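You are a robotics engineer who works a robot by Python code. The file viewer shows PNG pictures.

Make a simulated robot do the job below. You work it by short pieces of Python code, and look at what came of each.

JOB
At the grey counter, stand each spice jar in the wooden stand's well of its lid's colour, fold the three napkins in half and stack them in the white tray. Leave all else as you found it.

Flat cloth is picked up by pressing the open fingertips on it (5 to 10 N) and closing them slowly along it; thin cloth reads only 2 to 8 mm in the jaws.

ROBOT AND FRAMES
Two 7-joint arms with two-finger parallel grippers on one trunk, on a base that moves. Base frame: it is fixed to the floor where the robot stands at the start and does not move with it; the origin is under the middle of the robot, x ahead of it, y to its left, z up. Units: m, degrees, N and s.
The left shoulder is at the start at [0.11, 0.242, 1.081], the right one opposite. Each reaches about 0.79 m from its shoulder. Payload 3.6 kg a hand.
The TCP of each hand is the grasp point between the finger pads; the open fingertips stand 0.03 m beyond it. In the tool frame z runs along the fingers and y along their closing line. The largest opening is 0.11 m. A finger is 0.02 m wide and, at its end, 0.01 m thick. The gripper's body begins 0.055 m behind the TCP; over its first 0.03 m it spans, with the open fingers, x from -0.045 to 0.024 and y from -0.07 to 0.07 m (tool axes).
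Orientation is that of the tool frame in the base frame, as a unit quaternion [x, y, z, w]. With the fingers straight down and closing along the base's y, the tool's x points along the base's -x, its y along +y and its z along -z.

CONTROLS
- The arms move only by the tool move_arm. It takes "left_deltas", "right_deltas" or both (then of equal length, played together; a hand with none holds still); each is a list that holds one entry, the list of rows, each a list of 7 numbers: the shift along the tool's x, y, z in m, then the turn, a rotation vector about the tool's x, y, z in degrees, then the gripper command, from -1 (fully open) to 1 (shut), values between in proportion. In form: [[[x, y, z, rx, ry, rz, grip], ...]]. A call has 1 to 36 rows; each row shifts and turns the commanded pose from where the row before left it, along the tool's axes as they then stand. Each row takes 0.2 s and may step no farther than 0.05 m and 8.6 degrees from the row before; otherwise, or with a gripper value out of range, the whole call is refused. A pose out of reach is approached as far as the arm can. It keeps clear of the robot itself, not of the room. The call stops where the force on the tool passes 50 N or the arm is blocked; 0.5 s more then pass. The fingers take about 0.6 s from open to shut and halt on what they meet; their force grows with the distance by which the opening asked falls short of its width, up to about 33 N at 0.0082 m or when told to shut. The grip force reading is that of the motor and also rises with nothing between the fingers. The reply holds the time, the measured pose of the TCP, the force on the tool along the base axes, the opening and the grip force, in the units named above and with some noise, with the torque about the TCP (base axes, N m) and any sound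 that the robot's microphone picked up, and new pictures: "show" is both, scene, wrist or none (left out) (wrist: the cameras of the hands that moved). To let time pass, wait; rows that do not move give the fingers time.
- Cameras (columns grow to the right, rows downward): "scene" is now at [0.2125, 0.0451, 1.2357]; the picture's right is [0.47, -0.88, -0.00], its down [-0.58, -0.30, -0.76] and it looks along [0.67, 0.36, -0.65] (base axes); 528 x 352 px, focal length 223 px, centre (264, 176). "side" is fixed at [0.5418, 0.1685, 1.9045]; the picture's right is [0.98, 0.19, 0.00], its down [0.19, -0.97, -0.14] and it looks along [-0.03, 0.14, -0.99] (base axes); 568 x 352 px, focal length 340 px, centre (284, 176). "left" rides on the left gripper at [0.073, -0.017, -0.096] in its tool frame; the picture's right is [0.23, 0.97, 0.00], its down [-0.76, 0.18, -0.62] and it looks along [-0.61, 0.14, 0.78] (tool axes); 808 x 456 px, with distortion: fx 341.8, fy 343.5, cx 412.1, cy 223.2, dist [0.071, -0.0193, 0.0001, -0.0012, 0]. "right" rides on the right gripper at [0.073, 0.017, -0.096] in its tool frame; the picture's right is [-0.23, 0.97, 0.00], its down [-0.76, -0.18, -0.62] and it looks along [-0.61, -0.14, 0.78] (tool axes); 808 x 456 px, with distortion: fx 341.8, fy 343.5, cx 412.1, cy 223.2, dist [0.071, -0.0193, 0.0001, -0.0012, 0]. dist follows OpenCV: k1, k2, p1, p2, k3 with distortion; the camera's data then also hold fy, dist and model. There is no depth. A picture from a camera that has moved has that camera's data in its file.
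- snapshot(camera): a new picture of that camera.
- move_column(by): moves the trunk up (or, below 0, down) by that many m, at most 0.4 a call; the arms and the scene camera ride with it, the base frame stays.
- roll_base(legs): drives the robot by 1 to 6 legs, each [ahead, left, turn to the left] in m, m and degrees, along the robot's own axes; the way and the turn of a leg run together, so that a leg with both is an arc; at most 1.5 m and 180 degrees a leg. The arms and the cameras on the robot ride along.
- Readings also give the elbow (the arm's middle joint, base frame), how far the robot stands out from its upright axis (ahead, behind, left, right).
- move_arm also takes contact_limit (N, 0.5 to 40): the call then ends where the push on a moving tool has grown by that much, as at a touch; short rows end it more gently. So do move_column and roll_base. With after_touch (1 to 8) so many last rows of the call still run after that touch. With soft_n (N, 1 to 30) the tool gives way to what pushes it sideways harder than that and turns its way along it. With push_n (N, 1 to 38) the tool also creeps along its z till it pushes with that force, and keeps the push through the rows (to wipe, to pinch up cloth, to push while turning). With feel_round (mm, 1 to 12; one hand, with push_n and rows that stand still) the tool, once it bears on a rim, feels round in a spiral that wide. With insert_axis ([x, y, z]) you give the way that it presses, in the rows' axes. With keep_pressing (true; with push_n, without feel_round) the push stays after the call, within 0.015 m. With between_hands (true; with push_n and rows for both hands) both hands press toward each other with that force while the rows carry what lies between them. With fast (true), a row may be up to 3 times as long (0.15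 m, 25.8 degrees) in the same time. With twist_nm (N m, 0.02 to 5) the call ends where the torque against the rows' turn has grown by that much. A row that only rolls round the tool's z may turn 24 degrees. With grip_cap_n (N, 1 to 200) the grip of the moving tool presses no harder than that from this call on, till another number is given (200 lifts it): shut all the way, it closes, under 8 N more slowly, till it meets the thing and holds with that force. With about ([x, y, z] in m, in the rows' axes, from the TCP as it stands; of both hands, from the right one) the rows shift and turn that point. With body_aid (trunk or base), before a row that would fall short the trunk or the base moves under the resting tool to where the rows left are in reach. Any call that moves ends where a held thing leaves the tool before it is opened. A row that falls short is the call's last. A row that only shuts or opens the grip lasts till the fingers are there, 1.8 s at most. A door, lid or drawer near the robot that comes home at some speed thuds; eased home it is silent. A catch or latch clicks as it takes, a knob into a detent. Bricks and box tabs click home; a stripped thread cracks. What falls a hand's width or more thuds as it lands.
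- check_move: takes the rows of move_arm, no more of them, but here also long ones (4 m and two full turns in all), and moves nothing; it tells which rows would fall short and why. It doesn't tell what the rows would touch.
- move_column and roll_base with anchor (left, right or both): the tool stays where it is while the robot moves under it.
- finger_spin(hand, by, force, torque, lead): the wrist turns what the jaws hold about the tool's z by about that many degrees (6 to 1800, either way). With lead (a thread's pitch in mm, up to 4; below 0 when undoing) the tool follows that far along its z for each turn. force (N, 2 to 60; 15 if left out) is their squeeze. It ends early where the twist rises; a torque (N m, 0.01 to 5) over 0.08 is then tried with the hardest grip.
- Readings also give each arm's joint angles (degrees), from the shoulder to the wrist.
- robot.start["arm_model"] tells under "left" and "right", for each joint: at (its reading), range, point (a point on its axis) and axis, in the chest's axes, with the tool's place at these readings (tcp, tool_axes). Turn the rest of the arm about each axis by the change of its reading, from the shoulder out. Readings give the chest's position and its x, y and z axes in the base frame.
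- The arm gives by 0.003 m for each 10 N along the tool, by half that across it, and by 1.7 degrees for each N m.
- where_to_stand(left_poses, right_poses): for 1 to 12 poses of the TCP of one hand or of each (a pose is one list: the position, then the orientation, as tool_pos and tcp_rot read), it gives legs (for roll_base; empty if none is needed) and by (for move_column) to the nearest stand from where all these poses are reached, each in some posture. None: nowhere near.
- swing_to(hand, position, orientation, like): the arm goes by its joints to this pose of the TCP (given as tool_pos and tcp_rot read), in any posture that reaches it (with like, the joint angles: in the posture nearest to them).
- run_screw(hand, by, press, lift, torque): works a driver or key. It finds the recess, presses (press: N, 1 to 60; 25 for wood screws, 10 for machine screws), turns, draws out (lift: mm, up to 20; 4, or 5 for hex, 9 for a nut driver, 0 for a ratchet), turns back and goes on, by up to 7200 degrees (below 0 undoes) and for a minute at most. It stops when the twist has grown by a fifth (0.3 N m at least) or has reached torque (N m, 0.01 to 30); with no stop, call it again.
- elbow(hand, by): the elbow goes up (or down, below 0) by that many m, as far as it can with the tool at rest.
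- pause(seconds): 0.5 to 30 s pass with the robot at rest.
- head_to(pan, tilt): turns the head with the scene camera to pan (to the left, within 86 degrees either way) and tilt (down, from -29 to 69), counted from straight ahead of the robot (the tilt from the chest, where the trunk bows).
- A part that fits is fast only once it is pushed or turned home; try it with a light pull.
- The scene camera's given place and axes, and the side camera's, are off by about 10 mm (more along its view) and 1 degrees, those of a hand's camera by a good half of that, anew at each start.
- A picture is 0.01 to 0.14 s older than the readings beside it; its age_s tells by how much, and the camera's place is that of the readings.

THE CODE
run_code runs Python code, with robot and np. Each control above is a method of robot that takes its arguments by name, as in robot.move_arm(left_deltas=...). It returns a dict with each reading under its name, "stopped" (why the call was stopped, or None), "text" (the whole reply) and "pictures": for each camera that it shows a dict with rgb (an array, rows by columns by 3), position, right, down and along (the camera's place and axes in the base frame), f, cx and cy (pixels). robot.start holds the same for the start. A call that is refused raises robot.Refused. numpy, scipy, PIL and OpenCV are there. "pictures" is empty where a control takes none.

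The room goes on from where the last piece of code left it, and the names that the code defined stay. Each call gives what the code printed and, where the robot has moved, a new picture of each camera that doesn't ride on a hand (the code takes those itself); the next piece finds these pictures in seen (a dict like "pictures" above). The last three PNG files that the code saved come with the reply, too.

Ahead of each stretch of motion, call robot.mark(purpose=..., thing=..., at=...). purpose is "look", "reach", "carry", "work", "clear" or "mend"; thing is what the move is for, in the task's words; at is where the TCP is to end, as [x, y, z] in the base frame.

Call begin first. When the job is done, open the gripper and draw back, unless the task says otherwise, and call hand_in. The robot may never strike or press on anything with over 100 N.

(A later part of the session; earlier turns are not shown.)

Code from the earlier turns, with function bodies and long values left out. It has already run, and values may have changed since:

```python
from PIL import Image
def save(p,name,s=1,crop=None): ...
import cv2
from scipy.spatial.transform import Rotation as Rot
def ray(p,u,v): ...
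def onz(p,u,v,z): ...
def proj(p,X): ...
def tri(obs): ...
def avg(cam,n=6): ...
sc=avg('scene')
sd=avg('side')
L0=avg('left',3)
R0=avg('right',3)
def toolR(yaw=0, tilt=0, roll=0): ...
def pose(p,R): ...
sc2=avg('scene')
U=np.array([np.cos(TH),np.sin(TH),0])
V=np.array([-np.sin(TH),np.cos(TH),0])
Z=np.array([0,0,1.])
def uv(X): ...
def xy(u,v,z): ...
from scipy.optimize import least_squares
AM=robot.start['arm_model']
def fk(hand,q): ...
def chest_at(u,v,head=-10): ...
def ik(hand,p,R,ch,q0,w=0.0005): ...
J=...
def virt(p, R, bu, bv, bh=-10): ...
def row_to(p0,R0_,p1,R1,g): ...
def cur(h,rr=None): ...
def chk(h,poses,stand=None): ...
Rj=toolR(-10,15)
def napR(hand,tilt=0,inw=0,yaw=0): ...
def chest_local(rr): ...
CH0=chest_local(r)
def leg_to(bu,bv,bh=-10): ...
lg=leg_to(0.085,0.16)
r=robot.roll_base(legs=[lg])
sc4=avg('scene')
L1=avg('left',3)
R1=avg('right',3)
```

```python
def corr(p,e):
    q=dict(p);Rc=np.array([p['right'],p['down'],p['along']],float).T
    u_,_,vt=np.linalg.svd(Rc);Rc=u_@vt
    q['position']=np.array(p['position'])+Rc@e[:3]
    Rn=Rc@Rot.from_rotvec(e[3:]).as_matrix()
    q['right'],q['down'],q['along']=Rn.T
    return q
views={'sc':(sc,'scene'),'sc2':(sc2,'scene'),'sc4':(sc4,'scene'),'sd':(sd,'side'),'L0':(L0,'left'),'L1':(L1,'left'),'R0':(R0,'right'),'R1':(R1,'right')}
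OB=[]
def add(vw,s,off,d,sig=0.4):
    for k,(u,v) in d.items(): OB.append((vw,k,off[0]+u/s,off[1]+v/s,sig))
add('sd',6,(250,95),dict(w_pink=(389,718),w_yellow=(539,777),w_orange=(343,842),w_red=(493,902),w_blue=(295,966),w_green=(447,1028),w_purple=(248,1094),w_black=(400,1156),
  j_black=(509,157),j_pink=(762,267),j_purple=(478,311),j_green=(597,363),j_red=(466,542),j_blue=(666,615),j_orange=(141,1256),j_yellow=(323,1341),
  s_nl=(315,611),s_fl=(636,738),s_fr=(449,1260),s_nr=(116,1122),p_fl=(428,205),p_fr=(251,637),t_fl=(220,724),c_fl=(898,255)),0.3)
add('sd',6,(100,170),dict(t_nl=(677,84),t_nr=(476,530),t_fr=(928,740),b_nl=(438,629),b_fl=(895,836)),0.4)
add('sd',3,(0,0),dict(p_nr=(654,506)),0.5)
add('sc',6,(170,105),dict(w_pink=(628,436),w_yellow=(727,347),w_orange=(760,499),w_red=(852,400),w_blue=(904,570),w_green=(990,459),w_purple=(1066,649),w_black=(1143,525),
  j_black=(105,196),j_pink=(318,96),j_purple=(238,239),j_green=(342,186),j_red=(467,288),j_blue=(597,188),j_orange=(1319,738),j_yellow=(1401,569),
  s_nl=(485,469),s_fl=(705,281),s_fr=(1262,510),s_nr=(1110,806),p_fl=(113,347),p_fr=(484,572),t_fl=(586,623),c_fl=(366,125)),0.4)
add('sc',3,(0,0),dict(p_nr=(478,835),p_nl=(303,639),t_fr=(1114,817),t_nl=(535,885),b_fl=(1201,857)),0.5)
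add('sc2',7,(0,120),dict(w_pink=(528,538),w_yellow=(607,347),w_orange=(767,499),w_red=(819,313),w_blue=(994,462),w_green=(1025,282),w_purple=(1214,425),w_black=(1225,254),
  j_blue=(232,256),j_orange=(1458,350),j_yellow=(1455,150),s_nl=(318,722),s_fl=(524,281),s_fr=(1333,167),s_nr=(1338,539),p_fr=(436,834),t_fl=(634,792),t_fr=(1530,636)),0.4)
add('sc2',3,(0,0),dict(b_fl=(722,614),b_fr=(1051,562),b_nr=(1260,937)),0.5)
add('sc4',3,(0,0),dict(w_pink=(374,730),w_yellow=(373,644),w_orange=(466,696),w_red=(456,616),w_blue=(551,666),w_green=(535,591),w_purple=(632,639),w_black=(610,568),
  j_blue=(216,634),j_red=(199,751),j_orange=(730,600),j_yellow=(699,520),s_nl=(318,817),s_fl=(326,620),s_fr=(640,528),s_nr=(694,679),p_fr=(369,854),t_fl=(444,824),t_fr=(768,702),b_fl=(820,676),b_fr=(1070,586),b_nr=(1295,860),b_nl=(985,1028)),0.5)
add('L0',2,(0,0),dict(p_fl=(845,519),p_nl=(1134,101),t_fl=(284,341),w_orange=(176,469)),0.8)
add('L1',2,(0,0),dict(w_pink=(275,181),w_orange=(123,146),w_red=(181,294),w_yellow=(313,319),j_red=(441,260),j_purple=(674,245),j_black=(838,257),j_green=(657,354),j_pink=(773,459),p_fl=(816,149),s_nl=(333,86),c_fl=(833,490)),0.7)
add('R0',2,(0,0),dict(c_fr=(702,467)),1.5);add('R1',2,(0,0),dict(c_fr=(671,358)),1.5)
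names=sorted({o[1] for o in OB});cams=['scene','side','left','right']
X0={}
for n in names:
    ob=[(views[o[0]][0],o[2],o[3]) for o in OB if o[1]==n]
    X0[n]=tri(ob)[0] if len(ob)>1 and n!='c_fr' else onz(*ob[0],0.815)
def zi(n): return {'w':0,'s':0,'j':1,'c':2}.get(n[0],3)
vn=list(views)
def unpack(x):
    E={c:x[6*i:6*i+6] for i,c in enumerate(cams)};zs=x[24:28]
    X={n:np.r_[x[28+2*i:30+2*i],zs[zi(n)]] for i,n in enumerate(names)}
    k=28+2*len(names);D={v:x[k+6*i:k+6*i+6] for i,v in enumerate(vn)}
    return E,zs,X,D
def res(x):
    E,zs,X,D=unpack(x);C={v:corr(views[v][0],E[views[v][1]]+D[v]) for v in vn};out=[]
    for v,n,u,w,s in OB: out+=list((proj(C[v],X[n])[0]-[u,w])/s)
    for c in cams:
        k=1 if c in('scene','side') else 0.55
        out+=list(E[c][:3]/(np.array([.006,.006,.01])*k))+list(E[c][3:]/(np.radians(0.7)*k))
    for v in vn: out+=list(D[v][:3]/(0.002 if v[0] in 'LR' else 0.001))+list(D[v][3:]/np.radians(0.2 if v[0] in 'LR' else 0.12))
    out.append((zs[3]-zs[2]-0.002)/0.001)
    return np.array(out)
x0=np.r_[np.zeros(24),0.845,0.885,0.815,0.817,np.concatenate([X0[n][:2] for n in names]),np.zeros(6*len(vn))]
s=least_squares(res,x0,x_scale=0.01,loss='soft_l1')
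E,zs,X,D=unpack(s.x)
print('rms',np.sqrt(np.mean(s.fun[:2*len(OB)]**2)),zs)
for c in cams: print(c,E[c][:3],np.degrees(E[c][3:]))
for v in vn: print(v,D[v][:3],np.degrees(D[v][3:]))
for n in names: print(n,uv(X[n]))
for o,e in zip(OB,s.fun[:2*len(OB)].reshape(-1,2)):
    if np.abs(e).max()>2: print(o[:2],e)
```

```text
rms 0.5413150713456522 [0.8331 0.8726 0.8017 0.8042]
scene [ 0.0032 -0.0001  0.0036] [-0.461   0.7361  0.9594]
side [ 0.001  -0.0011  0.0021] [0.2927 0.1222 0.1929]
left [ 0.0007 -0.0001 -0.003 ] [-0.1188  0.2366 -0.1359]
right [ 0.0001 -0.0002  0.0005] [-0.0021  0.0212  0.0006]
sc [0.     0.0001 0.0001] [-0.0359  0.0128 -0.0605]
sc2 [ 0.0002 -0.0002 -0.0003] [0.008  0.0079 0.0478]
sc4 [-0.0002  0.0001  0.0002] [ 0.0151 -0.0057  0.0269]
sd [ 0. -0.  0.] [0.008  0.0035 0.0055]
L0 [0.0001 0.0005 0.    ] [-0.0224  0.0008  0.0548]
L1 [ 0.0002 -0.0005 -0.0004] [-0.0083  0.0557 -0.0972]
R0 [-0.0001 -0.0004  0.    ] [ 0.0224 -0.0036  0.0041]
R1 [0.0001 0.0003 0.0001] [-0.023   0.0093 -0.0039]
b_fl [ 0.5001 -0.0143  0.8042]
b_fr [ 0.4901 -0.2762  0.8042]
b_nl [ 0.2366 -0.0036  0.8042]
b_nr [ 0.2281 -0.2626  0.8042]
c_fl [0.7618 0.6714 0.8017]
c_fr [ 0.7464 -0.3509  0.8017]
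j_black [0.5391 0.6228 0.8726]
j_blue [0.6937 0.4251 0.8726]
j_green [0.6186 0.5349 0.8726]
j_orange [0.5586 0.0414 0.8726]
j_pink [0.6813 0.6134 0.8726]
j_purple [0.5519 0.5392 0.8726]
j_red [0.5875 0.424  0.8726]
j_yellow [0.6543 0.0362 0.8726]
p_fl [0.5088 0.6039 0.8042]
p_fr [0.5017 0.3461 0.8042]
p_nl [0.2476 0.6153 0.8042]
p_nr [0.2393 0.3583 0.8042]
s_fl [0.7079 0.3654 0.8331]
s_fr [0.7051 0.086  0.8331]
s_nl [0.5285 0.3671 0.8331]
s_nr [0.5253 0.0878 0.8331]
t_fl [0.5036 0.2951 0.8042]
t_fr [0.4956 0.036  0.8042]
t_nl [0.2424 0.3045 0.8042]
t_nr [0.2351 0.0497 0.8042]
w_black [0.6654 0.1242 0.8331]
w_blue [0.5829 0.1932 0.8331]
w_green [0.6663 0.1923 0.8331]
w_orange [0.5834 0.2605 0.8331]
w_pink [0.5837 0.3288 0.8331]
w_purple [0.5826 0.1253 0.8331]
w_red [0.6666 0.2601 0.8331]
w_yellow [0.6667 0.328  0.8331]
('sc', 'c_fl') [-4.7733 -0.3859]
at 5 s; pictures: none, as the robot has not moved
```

```python
from scipy.ndimage import map_coordinates,gaussian_filter1d
ZC,ZS,ZJ=0.8017,0.8331,0.8726
def cc(p,cam): return corr(p,E[cam])
def samp(p,Xs):
    px=proj(p,Xs)-0.5
    im=np.asarray(p['rgb'],np.float32)
    ok=(px[:,0]>0)&(px[:,0]<im.shape[1]-1)&(px[:,1]>0)&(px[:,1]<im.shape[0]-1)&((Xs-p['position'])@p['along']>0.01)
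    return np.stack([map_coordinates(im[...,c],[px[:,1],px[:,0]],order=1) for c in range(3)],1),ok
def rect(p,z,u0,u1,v0,v1,res=0.0005):
    us=np.arange(u1,u0,-res);vs=np.arange(v1,v0,-res)
    uu,vv=np.meshgrid(us,vs,indexing='ij')
    Xs=uu.reshape(-1,1)*U+vv.reshape(-1,1)*V+z*Z
    c,ok=samp(p,Xs);c[~ok]=0
    return np.ascontiguousarray(c.reshape(len(us),len(vs),3).astype(np.uint8))
def circ(c,r,a=None):
    a=np.linspace(0,2*np.pi,90) if a is None else a
    return np.asarray(c)+r*(np.cos(a)[:,None]*U+np.sin(a)[:,None]*V)
def edges(p,c,r,d,a):
    rs=np.linspace(r-d,r+d,41);out=[];st=[]
    for t in a:
        dr=np.cos(t)*U+np.sin(t)*V
        col,ok=samp(p,np.asarray(c)+rs[:,None]*dr)
        if not ok.all(): continue
        g=np.linalg.norm(gaussian_filter1d(np.sqrt(col+4),1.5,axis=0,order=1,mode='nearest'),axis=1)
        i=np.argmax(g)
        if i<2 or i>38: continue
        w=np.clip(g-0.7*g[i],0,None)*(np.abs(np.arange(41)-i)<7)
        out.append(np.asarray(c)+(w@rs/w.sum())*dr);st.append(g[i])
    return np.array(out),np.array(st)
def fitc(p,c,r,ds=(0.004,0.002,0.0012),arc=(0,360),free_r=True):
    c=np.array(c,float);a=np.radians(np.linspace(*arc,90))
    for d in ds:
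        Q,st=edges(p,c,r,d,a)
        if len(Q)<10: return c,r,9,0
        f=lambda x:np.linalg.norm(Q[:,:2]-x[:2],axis=1)-(x[2] if free_r else r)
        s_=least_squares(f,np.r_[c[:2],r],loss='cauchy',f_scale=0.0003,x_scale=0.001)
        c[:2]=s_.x[:2]
        if free_r: r=s_.x[2]
    return c,r,float(np.median(np.abs(s_.fun))),len(Q)
def overlay(p,cs,name,s=2,crop=None,gain=1):
    im=cv2.resize(np.clip(np.asarray(p['rgb'],float)*gain,0,255).astype(np.uint8),None,fx=s,fy=s,interpolation=cv2.INTER_CUBIC)
    for Q in cs:
        for q in proj(p,Q)*s:
            if np.abs(q).max()<1e4: cv2.circle(im,(int(q[0]),int(q[1])),1,(0,255,255),-1)
    if crop: im=im[crop[1]*s:crop[3]*s,crop[0]*s:crop[2]*s]
    Image.fromarray(im).save(name)
Lc=cc(L1,'left');cs=[]
for n in ['w_pink','w_orange','w_red','w_yellow']:
    for r0 in (0.031,0.024):
        c,rr,e,k=fitc(Lc,X[n],r0,ds=(0.003,0.002,0.0012));print(n,uv(c),round(rr,4),round(e,5),k);cs.append(circ(c,rr))
for n in ['j_red','j_purple','j_green','j_black','j_pink']:
    c,rr,e,k=fitc(Lc,X[n],0.0225);print(n,uv(c),round(rr,4),round(e,5),k);cs.append(circ(c,rr))
    cs.append(circ([c[0],c[1],ZC],0.0215))
overlay(Lc,cs,'a.png',3,(0,0,500,270),1.3)
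# finger tip corners in the tool frame, seen by the corrected camera
p,R=cur('left')
for u,v in [(558,277),(558,357),(1087,385),(1049,452)]:
    o,d=ray(Lc,u/2,v/2);o=R.T@(o-p);d=R.T@d;print(o+d*(0.03-o[2])/d[2])
```

```text
w_pink [0.5853 0.3286 0.8331] 0.0294 0.00016 90
w_pink [0.5853 0.3286 0.8331] 0.0227 0.0002 90
w_orange [0.5847 0.2608 0.8331] 0.0292 0.00016 90
w_orange [0.5848 0.2609 0.8331] 0.0227 0.00023 90
w_red [0.6675 0.26   0.8331] 0.029 0.00021 90
w_red [0.6675 0.26   0.8331] 0.0227 0.00028 90
w_yellow [0.6679 0.3279 0.8331] 0.0289 0.00027 90
w_yellow [0.6681 0.3277 0.8331] 0.0226 0.00024 90
j_red [0.5887 0.4242 0.8726] 0.0217 0.00023 90
j_purple [0.553  0.5395 0.8726] 0.0212 0.00023 90
j_green [0.6198 0.5348 0.8726] 0.0216 0.00027 90
j_black [0.5401 0.623  0.8726] 0.0214 0.00021 90
j_pink [0.6823 0.6132 0.8726] 0.0222 0.00035 90
[ 0.0049 -0.0541  0.03  ]
[-0.0137 -0.0543  0.03  ]
[0.0057 0.0591 0.03  ]
[-0.0138  0.0592  0.03  ]
at 5 s; pictures: a.png
```

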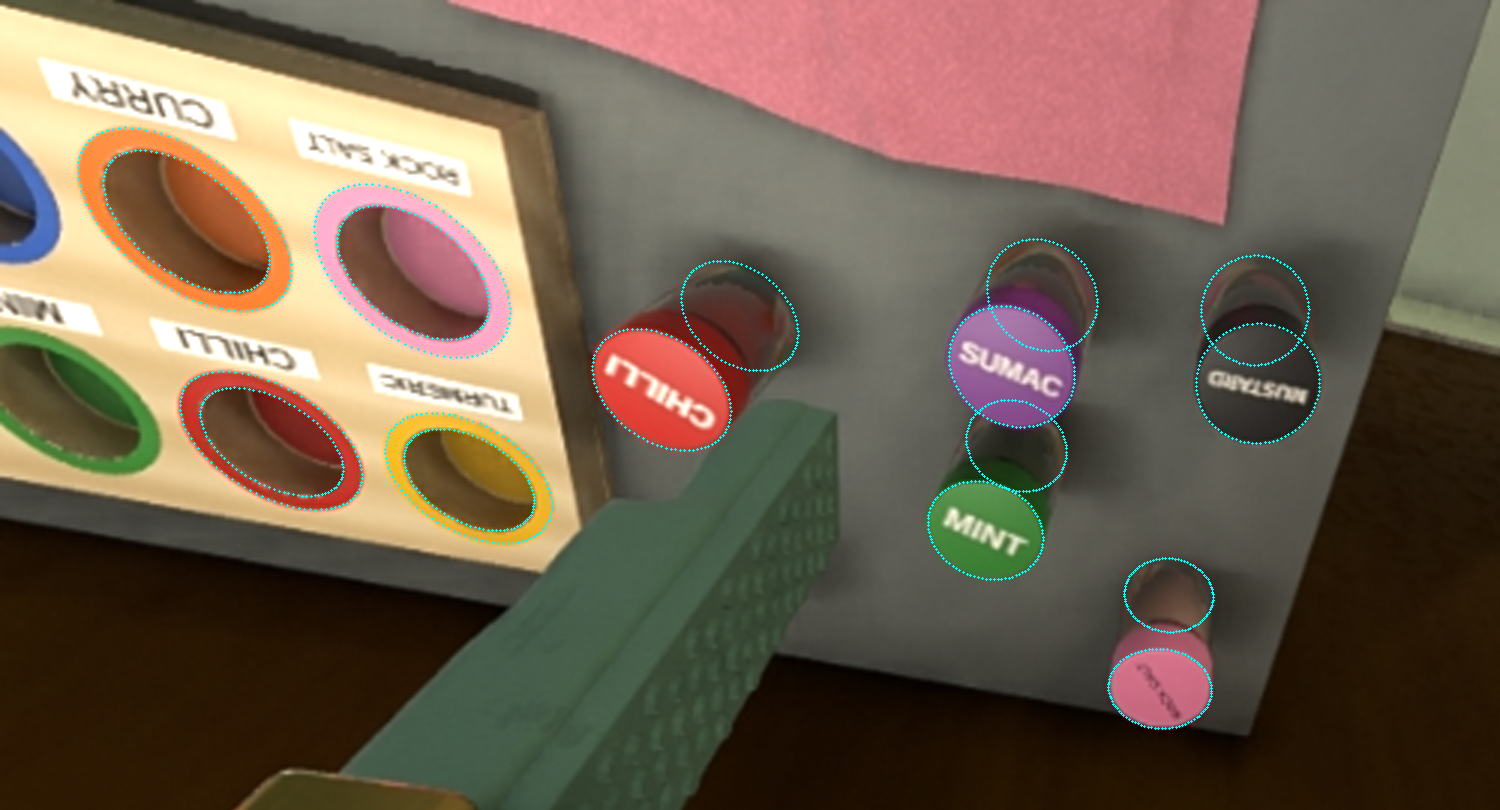

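```python
from scipy.spatial.transform import Slerp
def G(gap): return float(np.clip(1-2*gap/0.11,-1,1))
CMD={h:list(cur(h))+[-1.0] for h in('left','right')}
def sync(h):
    CMD[h][0],CMD[h][1]=cur(h)
def dense(pts,rad):
    pts=[np.array(p,float) for p in pts];out=[pts[0]];tag=[0.]
    rad=[rad]*len(pts) if np.isscalar(rad) else [0]+list(rad)+[0]
    for i in range(1,len(pts)-1):
        a,b,c=pts[i-1:i+2];la=np.linalg.norm(b-a);lc=np.linalg.norm(c-b)
        fa=min(rad[i]/max(la,1e-9),0.5 if i>1 else 0.999);fc=min(rad[i]/max(lc,1e-9),0.5 if i<len(pts)-2 else 0.999)
        s0=b+(a-b)*fa;s1=b+(c-b)*fc
        for t in np.linspace(0,1,15):
            out.append((1-t)**2*s0+2*t*(1-t)*b+t*t*s1);tag.append((1-t)**2*(i-fa)+2*t*(1-t)*i+t*t*(i+fc))
    out.append(pts[-1]);tag.append(len(pts)-1.)
    return np.array(out),np.array(tag)
def plan(h,wps,rad=0.04,vmax=0.04,n=None,ease=0.25):
    # wps: (p,R or None,grip or None); returns list of poses, one per row
    ps=[CMD[h][0]];Rs=[CMD[h][1]];gs=[CMD[h][2]]
    for p,R,g in wps:
        ps.append(np.array(p,float));Rs.append(Rs[-1] if R is None else R);gs.append(gs[-1] if g is None else g)
    Q,tag=dense(ps,rad);sl=Slerp(np.arange(len(ps)),Rot.from_matrix(np.array(Rs)))
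    RR=sl(np.clip(tag,0,len(ps)-1));da=np.degrees((RR[:-1].inv()*RR[1:]).magnitude())
    ds=np.maximum(np.linalg.norm(np.diff(Q,axis=0),axis=1),da/7.5*vmax)+1e-9
    S=np.r_[0,np.cumsum(ds)]
    if n is None: n=max(2,int(np.ceil(S[-1]/vmax/(1-ease))))
    t=np.linspace(0,1,201);vel=np.minimum(1,np.minimum(t,1-t)/max(ease,1e-6)+0.1);pos=np.r_[0,np.cumsum((vel[1:]+vel[:-1])/2)];pos/=pos[-1]
    ss=np.interp(np.arange(1,n+1)/n,t,pos)*S[-1];out=[]
    for s_ in ss:
        tg=float(np.clip(np.interp(s_,S,tag),0,len(ps)-1))
        out.append((np.array([np.interp(s_,S,Q[:,k]) for k in range(3)]),sl(tg).as_matrix(),float(np.interp(tg,np.arange(len(gs)),gs))))
    return out
def rows_of(h,poses):
    p,R=CMD[h][:2];rows=[]
    for p1,R1,g in poses:
        rows.append([float(x) for x in row_to(p,R,p1,R1,g)]);p,R=p1,R1
    return rows
LOG=[]
def brief(rr,hs):
    print('t',rr['time'],'stopped:',rr['stopped'])
    for h in hs:
        p,R=cur(h,rr)
        print(' ',h,'uvz',uv(p),'err',(uv(p)-uv(CMD[h][0])).round(4),round(float(np.degrees(Rot.from_matrix(R@CMD[h][1].T).magnitude())),1),'F',rr[h+'_contact_force'],'gap',rr[h+'_finger_gap'],'gf',rr[h+'_gripper_force'],'elb',uv(rr[h+'_elbow']).round(3),'q',np.round(rr[h+'_joint angles']).astype(int).tolist())
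    known=('time','left_','right_','trunk','robot x','stands','chest','head')
    for l in rr['text'].split('\n'):
        if not l.startswith(known): print('  !',l)
def go(left=None,right=None,quiet=False,**kw):
    global r
    a={};hs=[]
    for h,ps in(('left',left),('right',right)):
        if ps is not None: a[h+'_deltas']=[rows_of(h,ps)];hs.append(h)
    r=robot.move_arm(**a,**kw);LOG.append(r)
    for h,ps in(('left',left),('right',right)):
        if ps is not None: CMD[h]=[ps[-1][0],ps[-1][1],ps[-1][2]]
    if not quiet: brief(r,hs)
    if r['stopped'] or 'push_n' in kw or 'soft_n' in kw:
        for h in hs: sync(h)
    return r
def hold(h,g,n=1): return [(CMD[h][0],CMD[h][1],g)]*n
def mark(purpose,thing,at): robot.mark(purpose=purpose,thing=thing,at=[round(float(x),4) for x in at])
Rj=toolR(-10.8,15)
JP={n[2:]:X[n].copy() for n in names if n.startswith('j_')}
WP={n[2:]:X[n].copy() for n in names if n.startswith('w_')}
def gp(c): return np.array([c[0],c[1],ZJ-0.009])-0.012*Rj[:,2]
g=gp(JP['black']+0.001*U)
mark('reach','black-lidded spice jar',g)
go(left=plan('left',[(g+0.09*Z,Rj,G(0.068)),(g,Rj,None)],rad=0.05))
L2=avg('left',2);Lc=cc(L2,'left')
overlay(Lc,[circ(JP[n],0.0215) for n in JP],'a.png',2,None,1.3)
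```

```text
t 7.6 stopped: None
  left uvz [0.5367 0.6239 0.8746] err [-0.0003  0.0011 -0.0006] 0.2 F [0.0, 0.0, -0.1] gap 0.068 gf 0.0 elb [0.223 0.708 1.14 ] q [54, 81, -64, 104, 93, -72, 45]
  ! left joints allow a turn about the tool's z of: [210.0, -120.0]
at 8 s; pictures: scene, side, a.png
```

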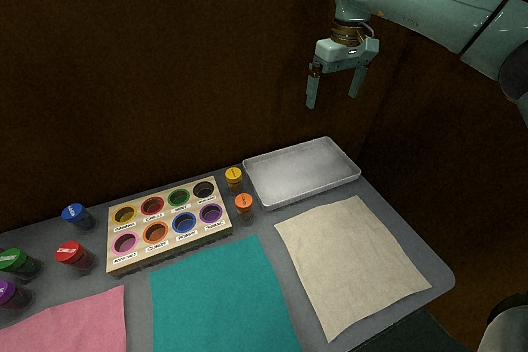

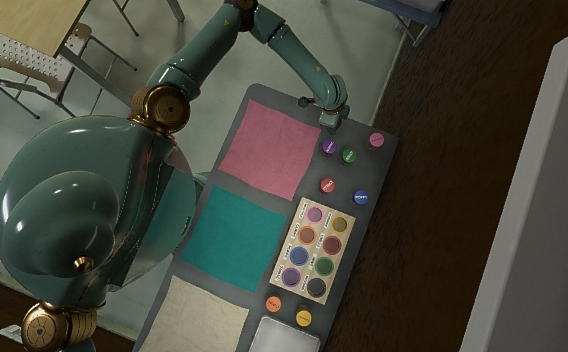

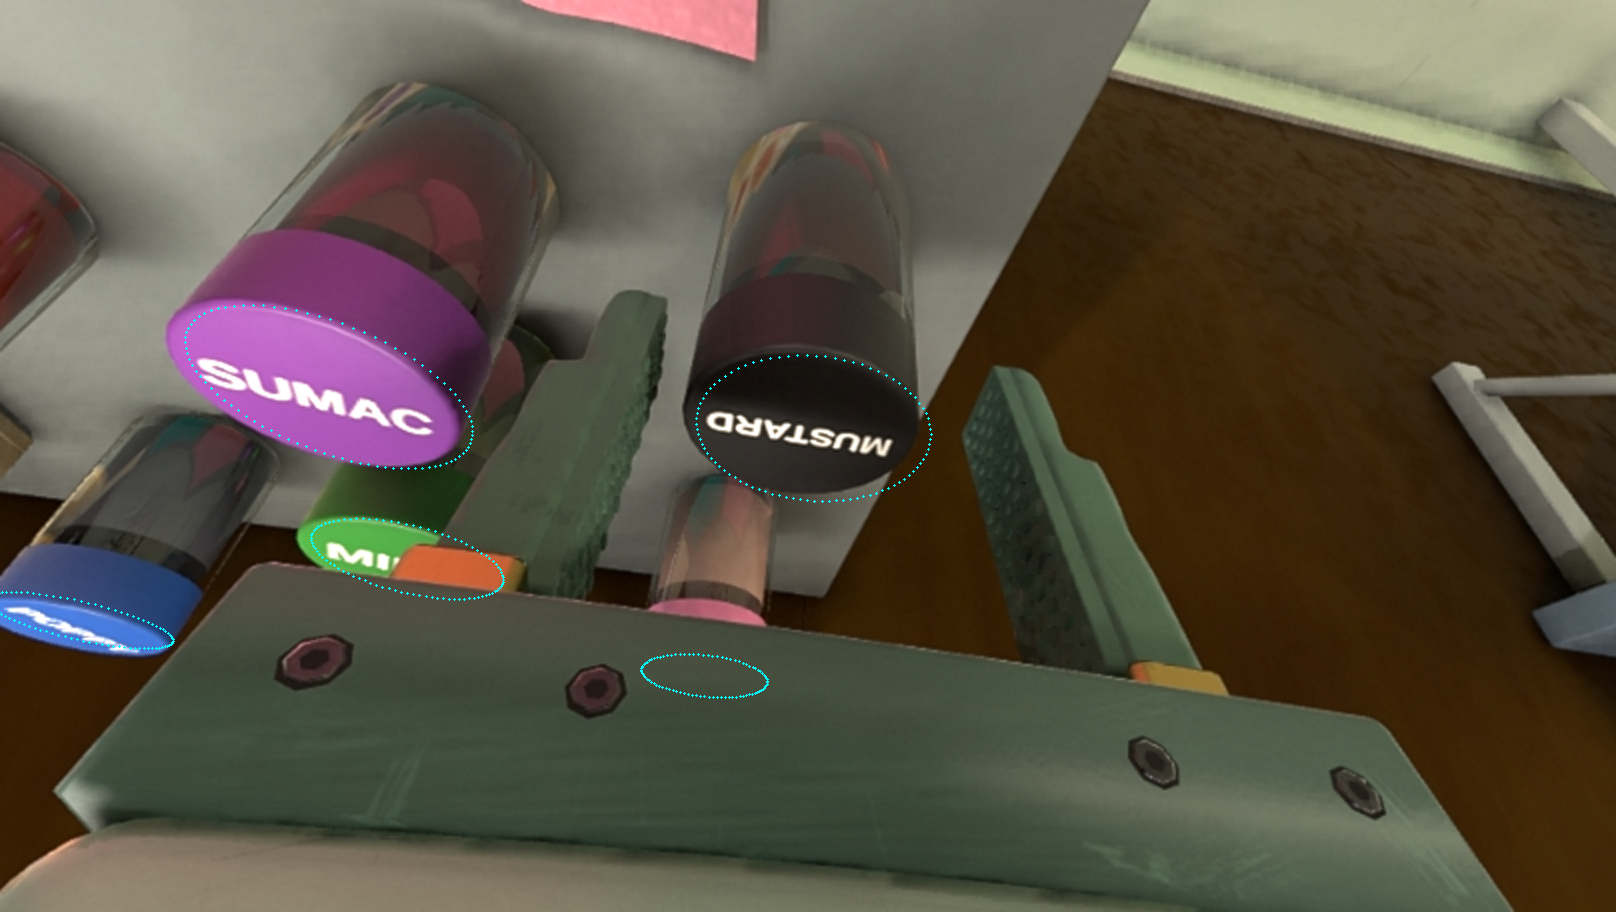

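```python
p,R=cur('left')
for n in ('black','purple'):
  for z in (ZJ-0.003,ZJ,ZJ+0.003):
    c0=JP[n].copy();c0[2]=z;c0+=-0.002*V
    c,rr,e,k=fitc(Lc,c0,0.0213,ds=(0.004,0.002,0.0012));print(n,uv(c),round(rr,4),round(e,5),k,R.T@(c-p))
for u,v in [(667,297),(655,385),(995,367),(962,435)]:
    o,d=ray(Lc,u/2,v/2);o=R.T@(o-p);d=R.T@d;print(o+d*(0.03-o[2])/d[2])
```

```text
black [0.5415 0.6203 0.8696] 0.0218 0.00023 89 [-0.0034 -0.0035  0.0061]
black [0.5377 0.6198 0.8726] 0.021 0.00023 90 [-0.0005 -0.004   0.0022]
black [0.5347 0.6199 0.8756] 0.0202 0.00026 83 [ 0.0017 -0.004  -0.0015]
purple [0.5566 0.5335 0.8696] 0.0225 0.00024 90 [-0.0191 -0.0901  0.0104]
purple [0.5522 0.5363 0.8726] 0.0216 0.00024 90 [-0.0156 -0.0873  0.0064]
purple [0.5479 0.5391 0.8756] 0.0208 0.00022 90 [-0.0121 -0.0846  0.0023]
[ 0.0056 -0.0333  0.03  ]
[-0.0163 -0.0341  0.03  ]
[0.0053 0.0375 0.03  ]
[-0.0139  0.0371  0.03  ]
at 8 s; pictures: none, as the robot has not moved
```

```python
RL=0.0213
GOFF=np.array([-0.0035,0.002,0.012])
def gp(c): return np.array([c[0],c[1],ZJ-0.009])-Rj@GOFF
cb=fitc(Lc,JP['black']-0.002*V,RL,free_r=False)[0]
g=gp(cb);print(uv(g))
mark('reach','black-lidded spice jar',g)
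go(left=[(g,Rj,G(0.056)),(g,Rj,G(0.037)),(g,Rj,G(0.037))])
L3=avg('left',2);Lc=cc(L3,'left')
def fit3(p,c,r,ds=(0.003,0.002,0.0012),arc=(0,360)):
    # circle of known radius, level, with free height
    c=np.array(c,float);a=np.radians(np.linspace(*arc,90));o=p['position']
    for d in ds:
        Q,st=edges(p,c,r,d,a);Dv=Q-o
        def f(x):
            W=o+Dv*((x[2]-o[2])/Dv[:,2])[:,None]
            return np.linalg.norm(W[:,:2]-x[:2],axis=1)-r
        s_=least_squares(f,c,loss='cauchy',f_scale=0.0003,x_scale=0.001);c=s_.x
    return c,float(np.median(np.abs(s_.fun))),len(Q)
p,R=cur('left')
c,e,k=fit3(Lc,cb,RL);print(uv(c),e,k,R.T@(c-p))
overlay(Lc,[circ(c,RL),circ(c-0.071*Z,0.021)],'a.png',3,(200,0,600,330),1.5)
```

```text
[0.5307 0.6179 0.8743]
t 9.6 stopped: None
  left uvz [0.5307 0.6188 0.8733] err [ 0.0001  0.0008 -0.001 ] 0.4 F [0.1, 0.1, 0.0] gap 0.0433 gf 23.1 elb [0.219 0.708 1.142] q [54, 82, -64, 106, 92, -71, 46]
  ! left joints allow a turn about the tool's z of: [210.0, -120.0]
[0.5385 0.6205 0.8718] 0.00021403945725961306 90 [-0.0071  0.0018  0.0034]
at 10 s; pictures: scene, side, a.png
```

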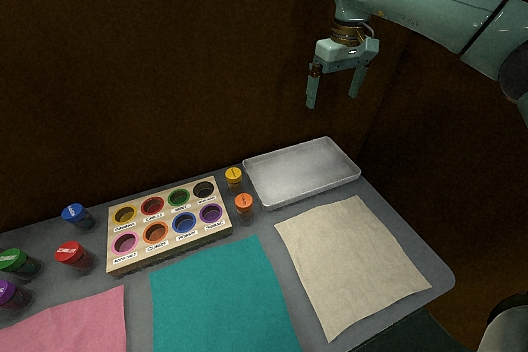

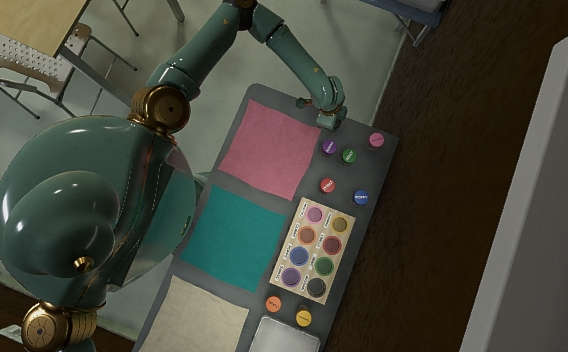

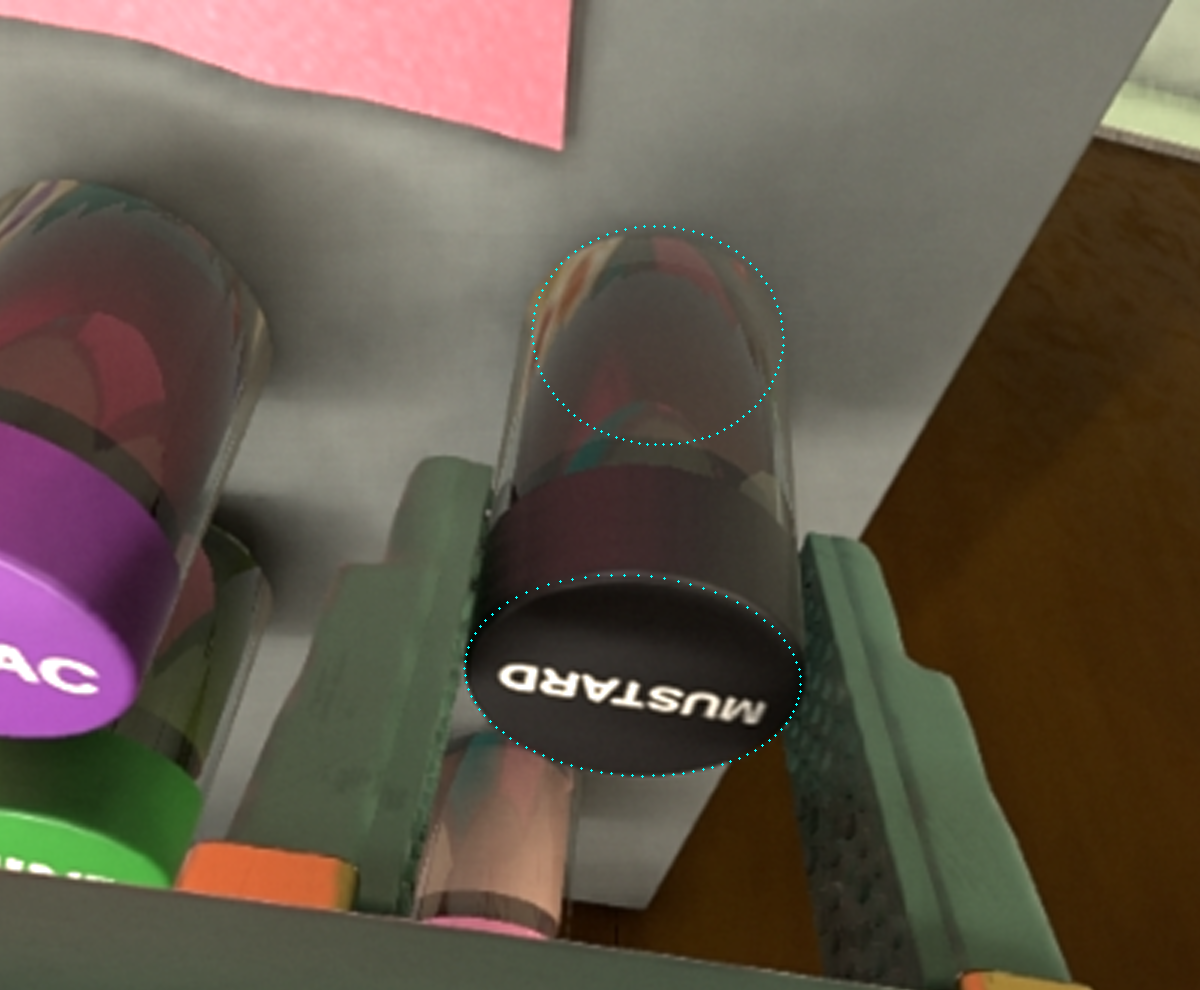

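```python
HJ=0.071
ct=R.T@(c-p)
def over(w,ct,gap): return np.array([w[0],w[1],ZS+gap+HJ])-Rj@ct
t=over(WP['black'],ct,0.010);p0=CMD['left'][0]
mark('carry','black-lidded spice jar',over(WP['black'],ct,-0.026))
hi=p0[2]+0.10
go(left=plan('left',[(np.r_[p0[:2],hi+0.005],Rj,None),(np.r_[t[:2],hi],None,None),(t,None,None)],rad=[0.025,0.05]))
L4=avg('left',2);Lc=cc(L4,'left');p,R=cur('left')
c,e,k=fit3(Lc,p+R@ct,RL);print('lid',uv(c),e,k,R.T@(c-p))
cs=[circ(c,RL),circ(c-HJ*Z,0.021)]
for n in WP: cs+=[circ(WP[n],0.0227),circ(WP[n],0.0292)]
overlay(Lc,cs,'a.png',2,None,1.3)
save(L4,'b.png',3,(200,0,700,330))
```

```text
t 14.4 stopped: None
  left uvz [0.6566 0.1228 0.9163] err [-0.0011  0.0003  0.0007] 0.1 F [0.0, -0.1, -1.2] gap 0.0433 gf 22.9 elb [0.455 0.371 1.09 ] q [80, 0, -76, 66, 88, -106, 96]
  ! left joints allow a turn about the tool's z of: [260.0, -70.0]
lid [0.6666 0.1249 0.9136] 0.00019177979560529995 87 [-0.009   0.0023  0.0052]
at 14 s; pictures: scene, side, a.png, b.png
```

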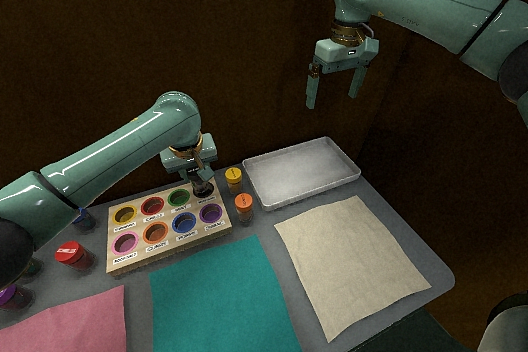

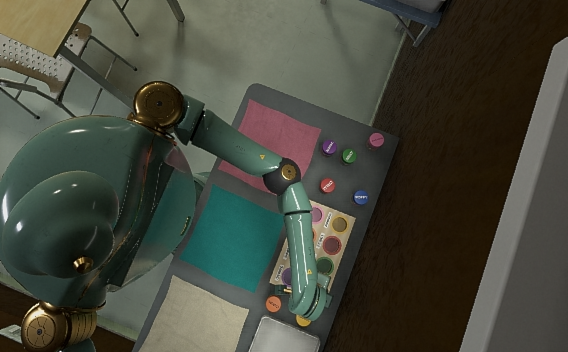

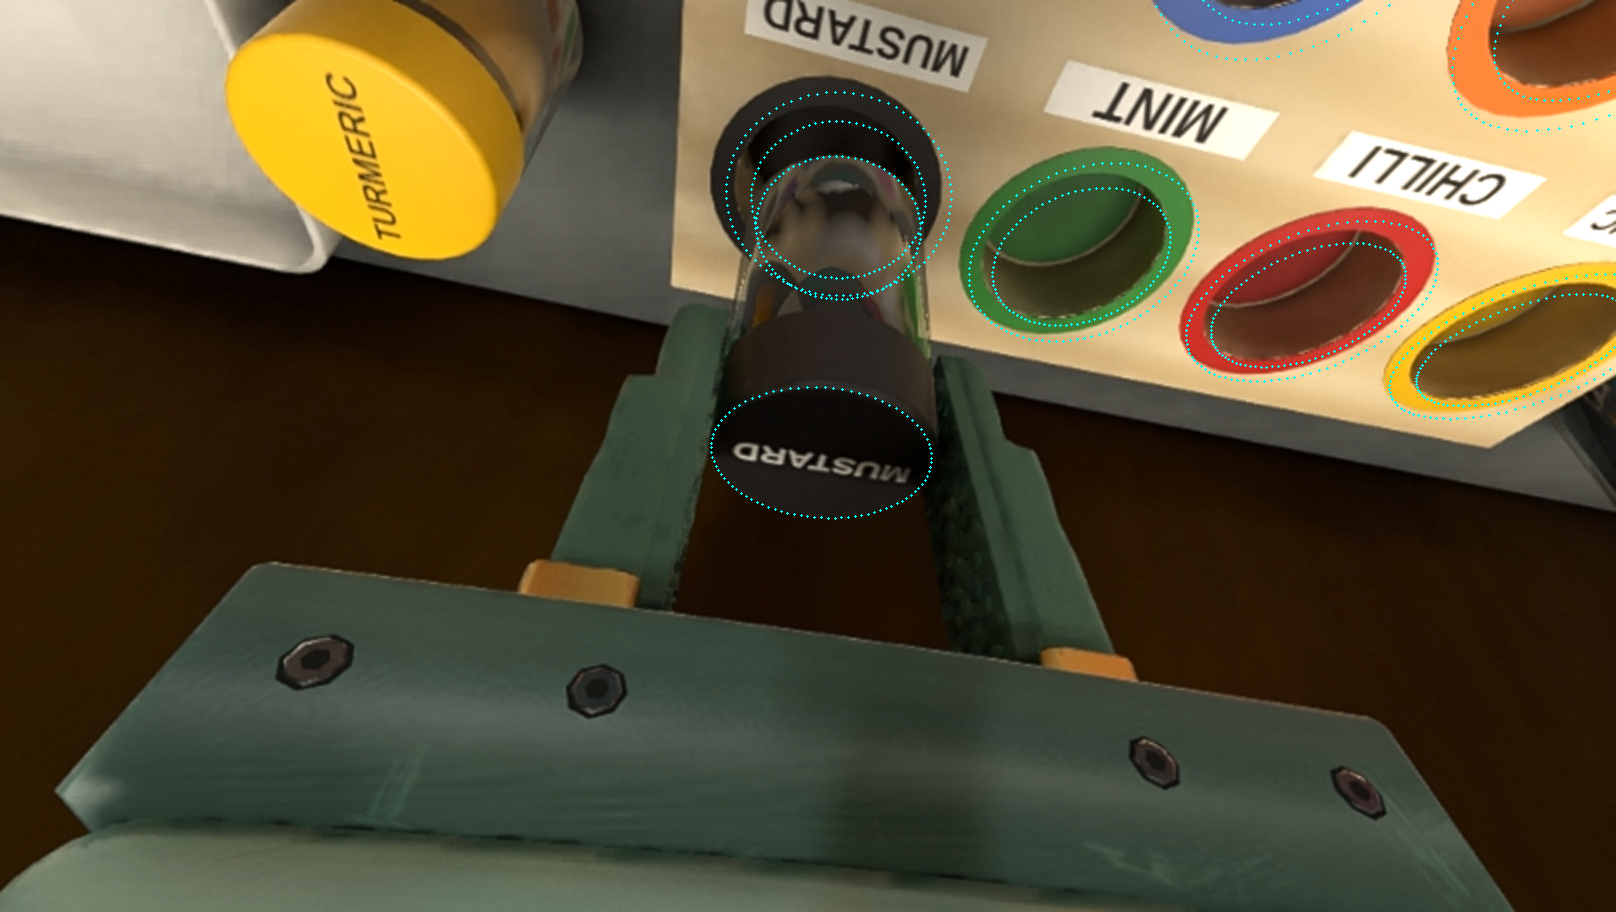

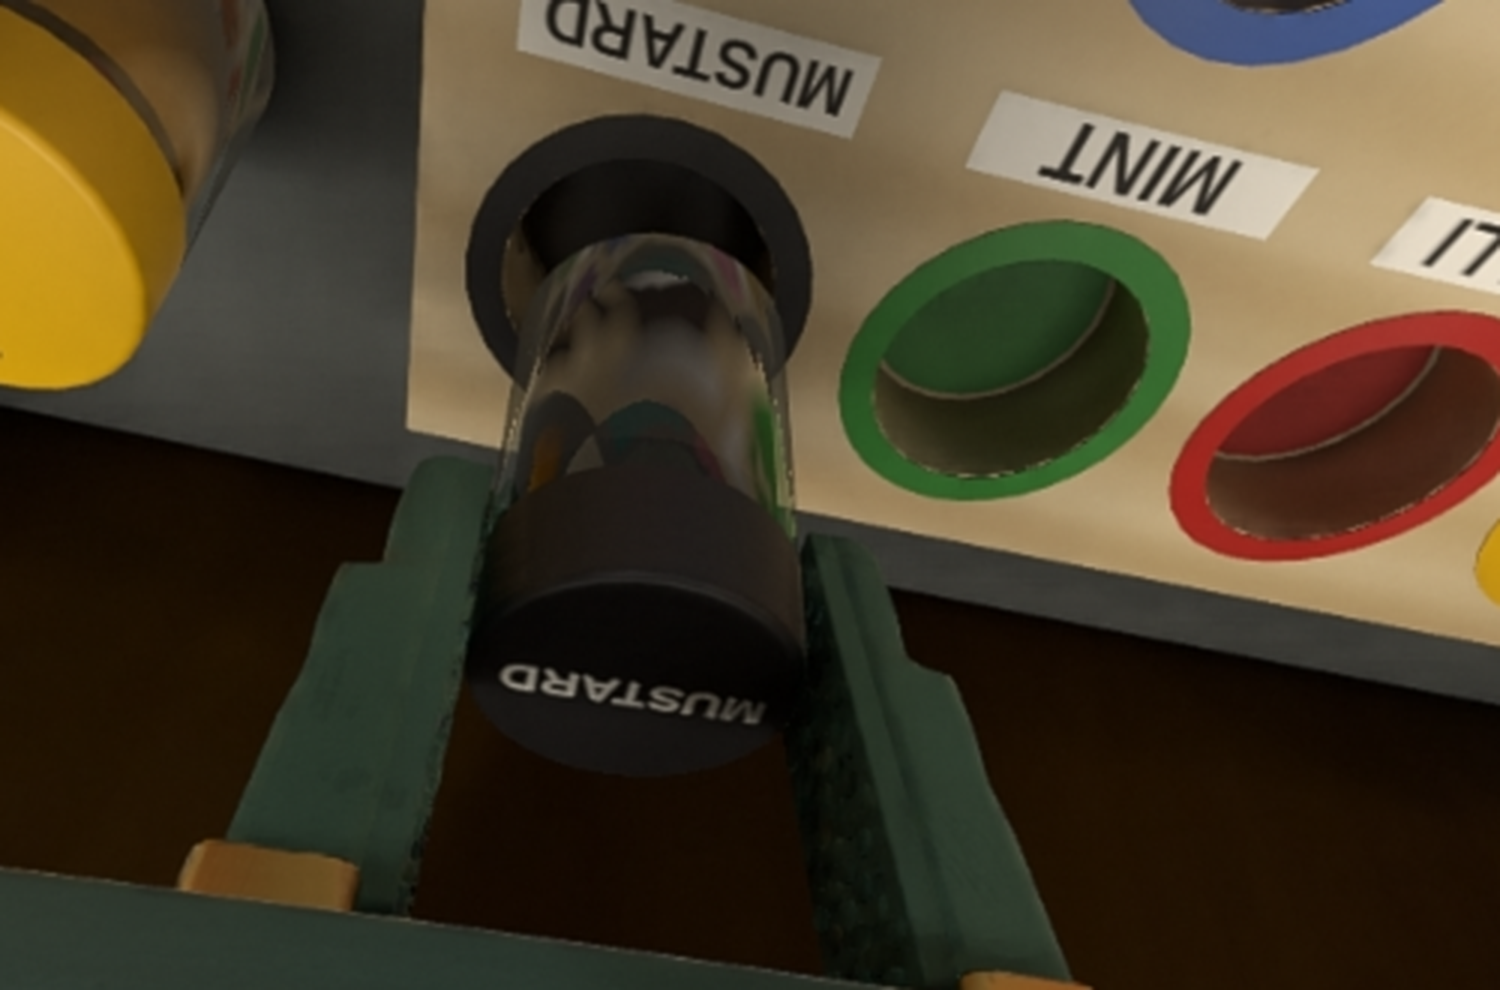

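```python
# regular grid for the wells
order=[['purple','blue','orange','pink'],['black','green','red','yellow']]
A=np.array([[1,i,j] for i in range(2) for j in range(4)],float);B=np.array([WP[order[i][j]] for i in range(2) for j in range(4)])
co=np.linalg.lstsq(A,B,rcond=None)[0];print(np.linalg.norm(co[1]),np.linalg.norm(co[2]),np.degrees(np.arctan2(-co[2][0],co[2][1])))
ev=co[2]/np.linalg.norm(co[2]);eu=np.cross(ev,Z);mid=B.mean(0)
WG={order[i][j]:mid+(i-0.5)*np.linalg.norm(co[1])*eu+(j-1.5)*np.linalg.norm(co[2])*ev for i in range(2) for j in range(4)}
def hidden(p,Q,cyls,m=0.003):
    o=p['position'];h=np.zeros(len(Q),bool)
    for c,z0,z1 in cyls:
        for z in np.linspace(z0,z1,12):
            W=o+(Q-o)*((z-o[2])/(Q[:,2]-o[2]))[:,None]
            h|=np.linalg.norm(W[:,:2]-c[:2],axis=1)<0.022+m
    return h
RI,RO=0.0227,0.0292
def fit_stand(p,cyls,off=np.zeros(3),wells=None,free_r=False,rot=True,ds=(0.003,0.002,0.0012,0.001)):
    # returns x: shift, small turn about the stand's middle, radii
    x=np.r_[off,0,0,0,RI,RO];o=p['position'];a=np.radians(np.linspace(0,360,72,endpoint=False))
    pp,RR=cur('left')
    for d in ds:
        data=[]
        for n in (wells or WG):
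            cw=mid+Rot.from_rotvec(x[3:6]).apply(WG[n]-mid)+x[:3]
            for k in (0,1):
                Q,st=edges(p,cw,x[6+k],d,a)
                if len(Q)==0: continue
                px=proj(p,Q)
                keep=~hidden(p,Q,cyls)&(px[:,1]<265+px[:,0]*0.13)&(np.linalg.norm(Q-o,axis=1)<0.27)
                for q in Q[keep]: data.append((q-o,WG[n],k))
        Dv=np.array([t[0] for t in data]);C=np.array([t[1] for t in data]);K=np.array([t[2] for t in data])
        def f(x):
            Rr=Rot.from_rotvec(x[3:6]);nrm=Rr.apply(Z);Cw=mid+Rr.apply(C-mid)+x[:3]
            W=o+Dv*(((Cw-o)@nrm)/(Dv@nrm))[:,None]
            e=np.linalg.norm(W-Cw,axis=1)-x[6+K]
            return np.r_[e,x[3:6]*(0.03 if rot else 30),(x[6:]-[RI,RO])*(0.01 if free_r else 100)]
        s_=least_squares(f,x,loss='cauchy',f_scale=0.0003,x_scale=0.001,max_nfev=100);x=s_.x
    W={n:mid+Rot.from_rotvec(x[3:6]).apply(WG[n]-mid)+x[:3] for n in WG}
    return W,x,float(np.median(np.abs(s_.fun[:-5]))),len(data)
cyl=[(c,c[2]-HJ,c[2]+0.03)]
for fr,ro in((True,True),(False,True),(False,False)):
    W,x,e,k=fit_stand(Lc,cyl,off=-0.003*U-0.002*V+0.002*Z,free_r=fr,rot=ro)
    print(uv(W['black']),x[:3],np.degrees(x[3:6]),x[6:],e,k)
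W1,x,e,k=fit_stand(cc(L1,'left'),[],wells=['pink','orange','red','yellow'],free_r=True) if 0 else (0,0,0,0)
# jar outline: lid's lower edge, bottom edge
for nm,im,pz in(('L3',L3,None),('L4',L4,None)):
    q=cc(im,'left');pp,RR=(cur('left',LOG[-2]) if nm=='L3' else cur('left'))
    c0=pp+RR@ct
    for dz,r0 in((0.0,0.0213),(0.018,0.022),(HJ,0.021)):
        cc_,rr,e,k=fitc(q,c0-dz*Z,r0,ds=(0.003,0.002,0.0012),arc=(0,360) if dz==0 else (110,250));print(nm,dz,uv(cc_-c0),round(rr,4),e,k)
```

```text
0.08311150951133557 0.06785888988272569 -10.349072509470282
[0.6625 0.1204 0.8342] [-0.0034 -0.0035  0.0002] [-0.4753 -0.0181 -0.2074] [0.023  0.0294] 0.00014046818076933303 438
[0.6625 0.1204 0.8342] [-0.0034 -0.0035  0.0002] [-0.4668 -0.0319 -0.2066] [0.023  0.0294] 0.00014001122485590017 439
[0.663  0.1205 0.833 ] [-0.0033 -0.0035 -0.0001] [-0.  0. -0.] [0.0227 0.0294] 0.000206375861180743 444
L3 0.0 [ 0. -0.  0.] 0.0213 0.00021983827090054503 90
L3 0.018 [ 0.0007  0.0004 -0.018 ] 0.0222 9.346317309540109e-05 90
L3 0.071 [ 0.0009  0.0015 -0.071 ] 0.0205 0.0004608271562211892 90
L4 0.0 [0.0005 0.0001 0.    ] 0.021 0.00018700420473987019 88
L4 0.018 [ 0.0005  0.0004 -0.018 ] 0.0221 0.0002830082687858941 89
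L4 0.071 [ 0.0027 -0.0002 -0.071 ] 0.0223 7.301001165307963e-05 90
at 14 s; pictures: none, as the robot has not moved
```

```python
RI,RO=0.023,0.0294
W,x,e,k=fit_stand(Lc,cyl,off=x[:3]);p,R=cur('left')
c0=p+R@ct+0.001*U
d=W['black']-c0;d[2]=0;print(uv(d), 'gap',c0[2]-HJ-W['black'][2])
p0=CMD['left'][0];gapz=c0[2]-HJ-W['black'][2]
t1=p0+d-(gapz-0.004)*Z;t2=t1-0.036*Z
mark('carry','black-lidded spice jar',t2+0.005*Z)
go(left=[(t1,Rj,CMD['left'][2])]+[(t1+(t2-t1)*(i+1)/4,Rj,CMD['left'][2]) for i in range(4)],contact_limit=5,show='wrist')
print('bottom below top',W['black'][2]-(cur('left')[0][2]+(R@ct)[2]-HJ))
save(r['pictures']['left'],'a.png',2)
```

```text
Traceback (most recent call last):
  File "code18", line 3, in <module>
    W,x,e,k=fit_stand(Lc,cyl,off=x[:3]);p,R=cur('left')
                                 ~^^^^
TypeError: 'int' object is not subscriptable
at 14 s; pictures: none, as the robot has not moved
```

```python
W,x,e,k=fit_stand(Lc,cyl,off=np.array([-0.0034,-0.0035,0]));p,R=cur('left')
c0=p+R@ct+0.001*U
d=W['black']-c0;d[2]=0;print(uv(d), 'gap',c0[2]-HJ-W['black'][2])
assert np.linalg.norm(d)<0.007
p0=CMD['left'][0];gapz=c0[2]-HJ-W['black'][2]
t1=p0+d-(gapz-0.004)*Z;t2=t1-0.036*Z
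mark('carry','black-lidded spice jar',t2+0.005*Z)
go(left=[(t1,Rj,CMD['left'][2])]+[(t1+(t2-t1)*(i+1)/4,Rj,CMD['left'][2]) for i in range(4)],contact_limit=5,show='wrist')
print('bottom below top',W['black'][2]-(cur('left')[0][2]+(R@ct)[2]-HJ))
save(r['pictures']['left'],'a.png',2)
```

```text
[-0.0029 -0.0042  0.    ] gap 0.009566573788291732
t 16.7 stopped: stopped in row 5 (left hand): the force on the tool changed by as much as was asked; the commanded pose now lies on the row's line, as far along as the tool got
  left uvz [0.6538 0.1188 0.8838] err [-0.0009  0.0005  0.0098] 0.1 F [0.0, 0.5, -0.5] gap 0.0433 gf 23.1 elb [0.449 0.364 1.074] q [77, -2, -77, 63, 83, -102, 94]
  ! left joints allow a turn about the tool's z of: [260.0, -80.0]
  ! stopped in row 5 (left hand): the force on the tool changed by as much as was asked; the commanded pose now lies on the row's line, as far along as the tool got
bottom below top 0.02293342621170824
at 17 s; pictures: scene, side, a.png
```

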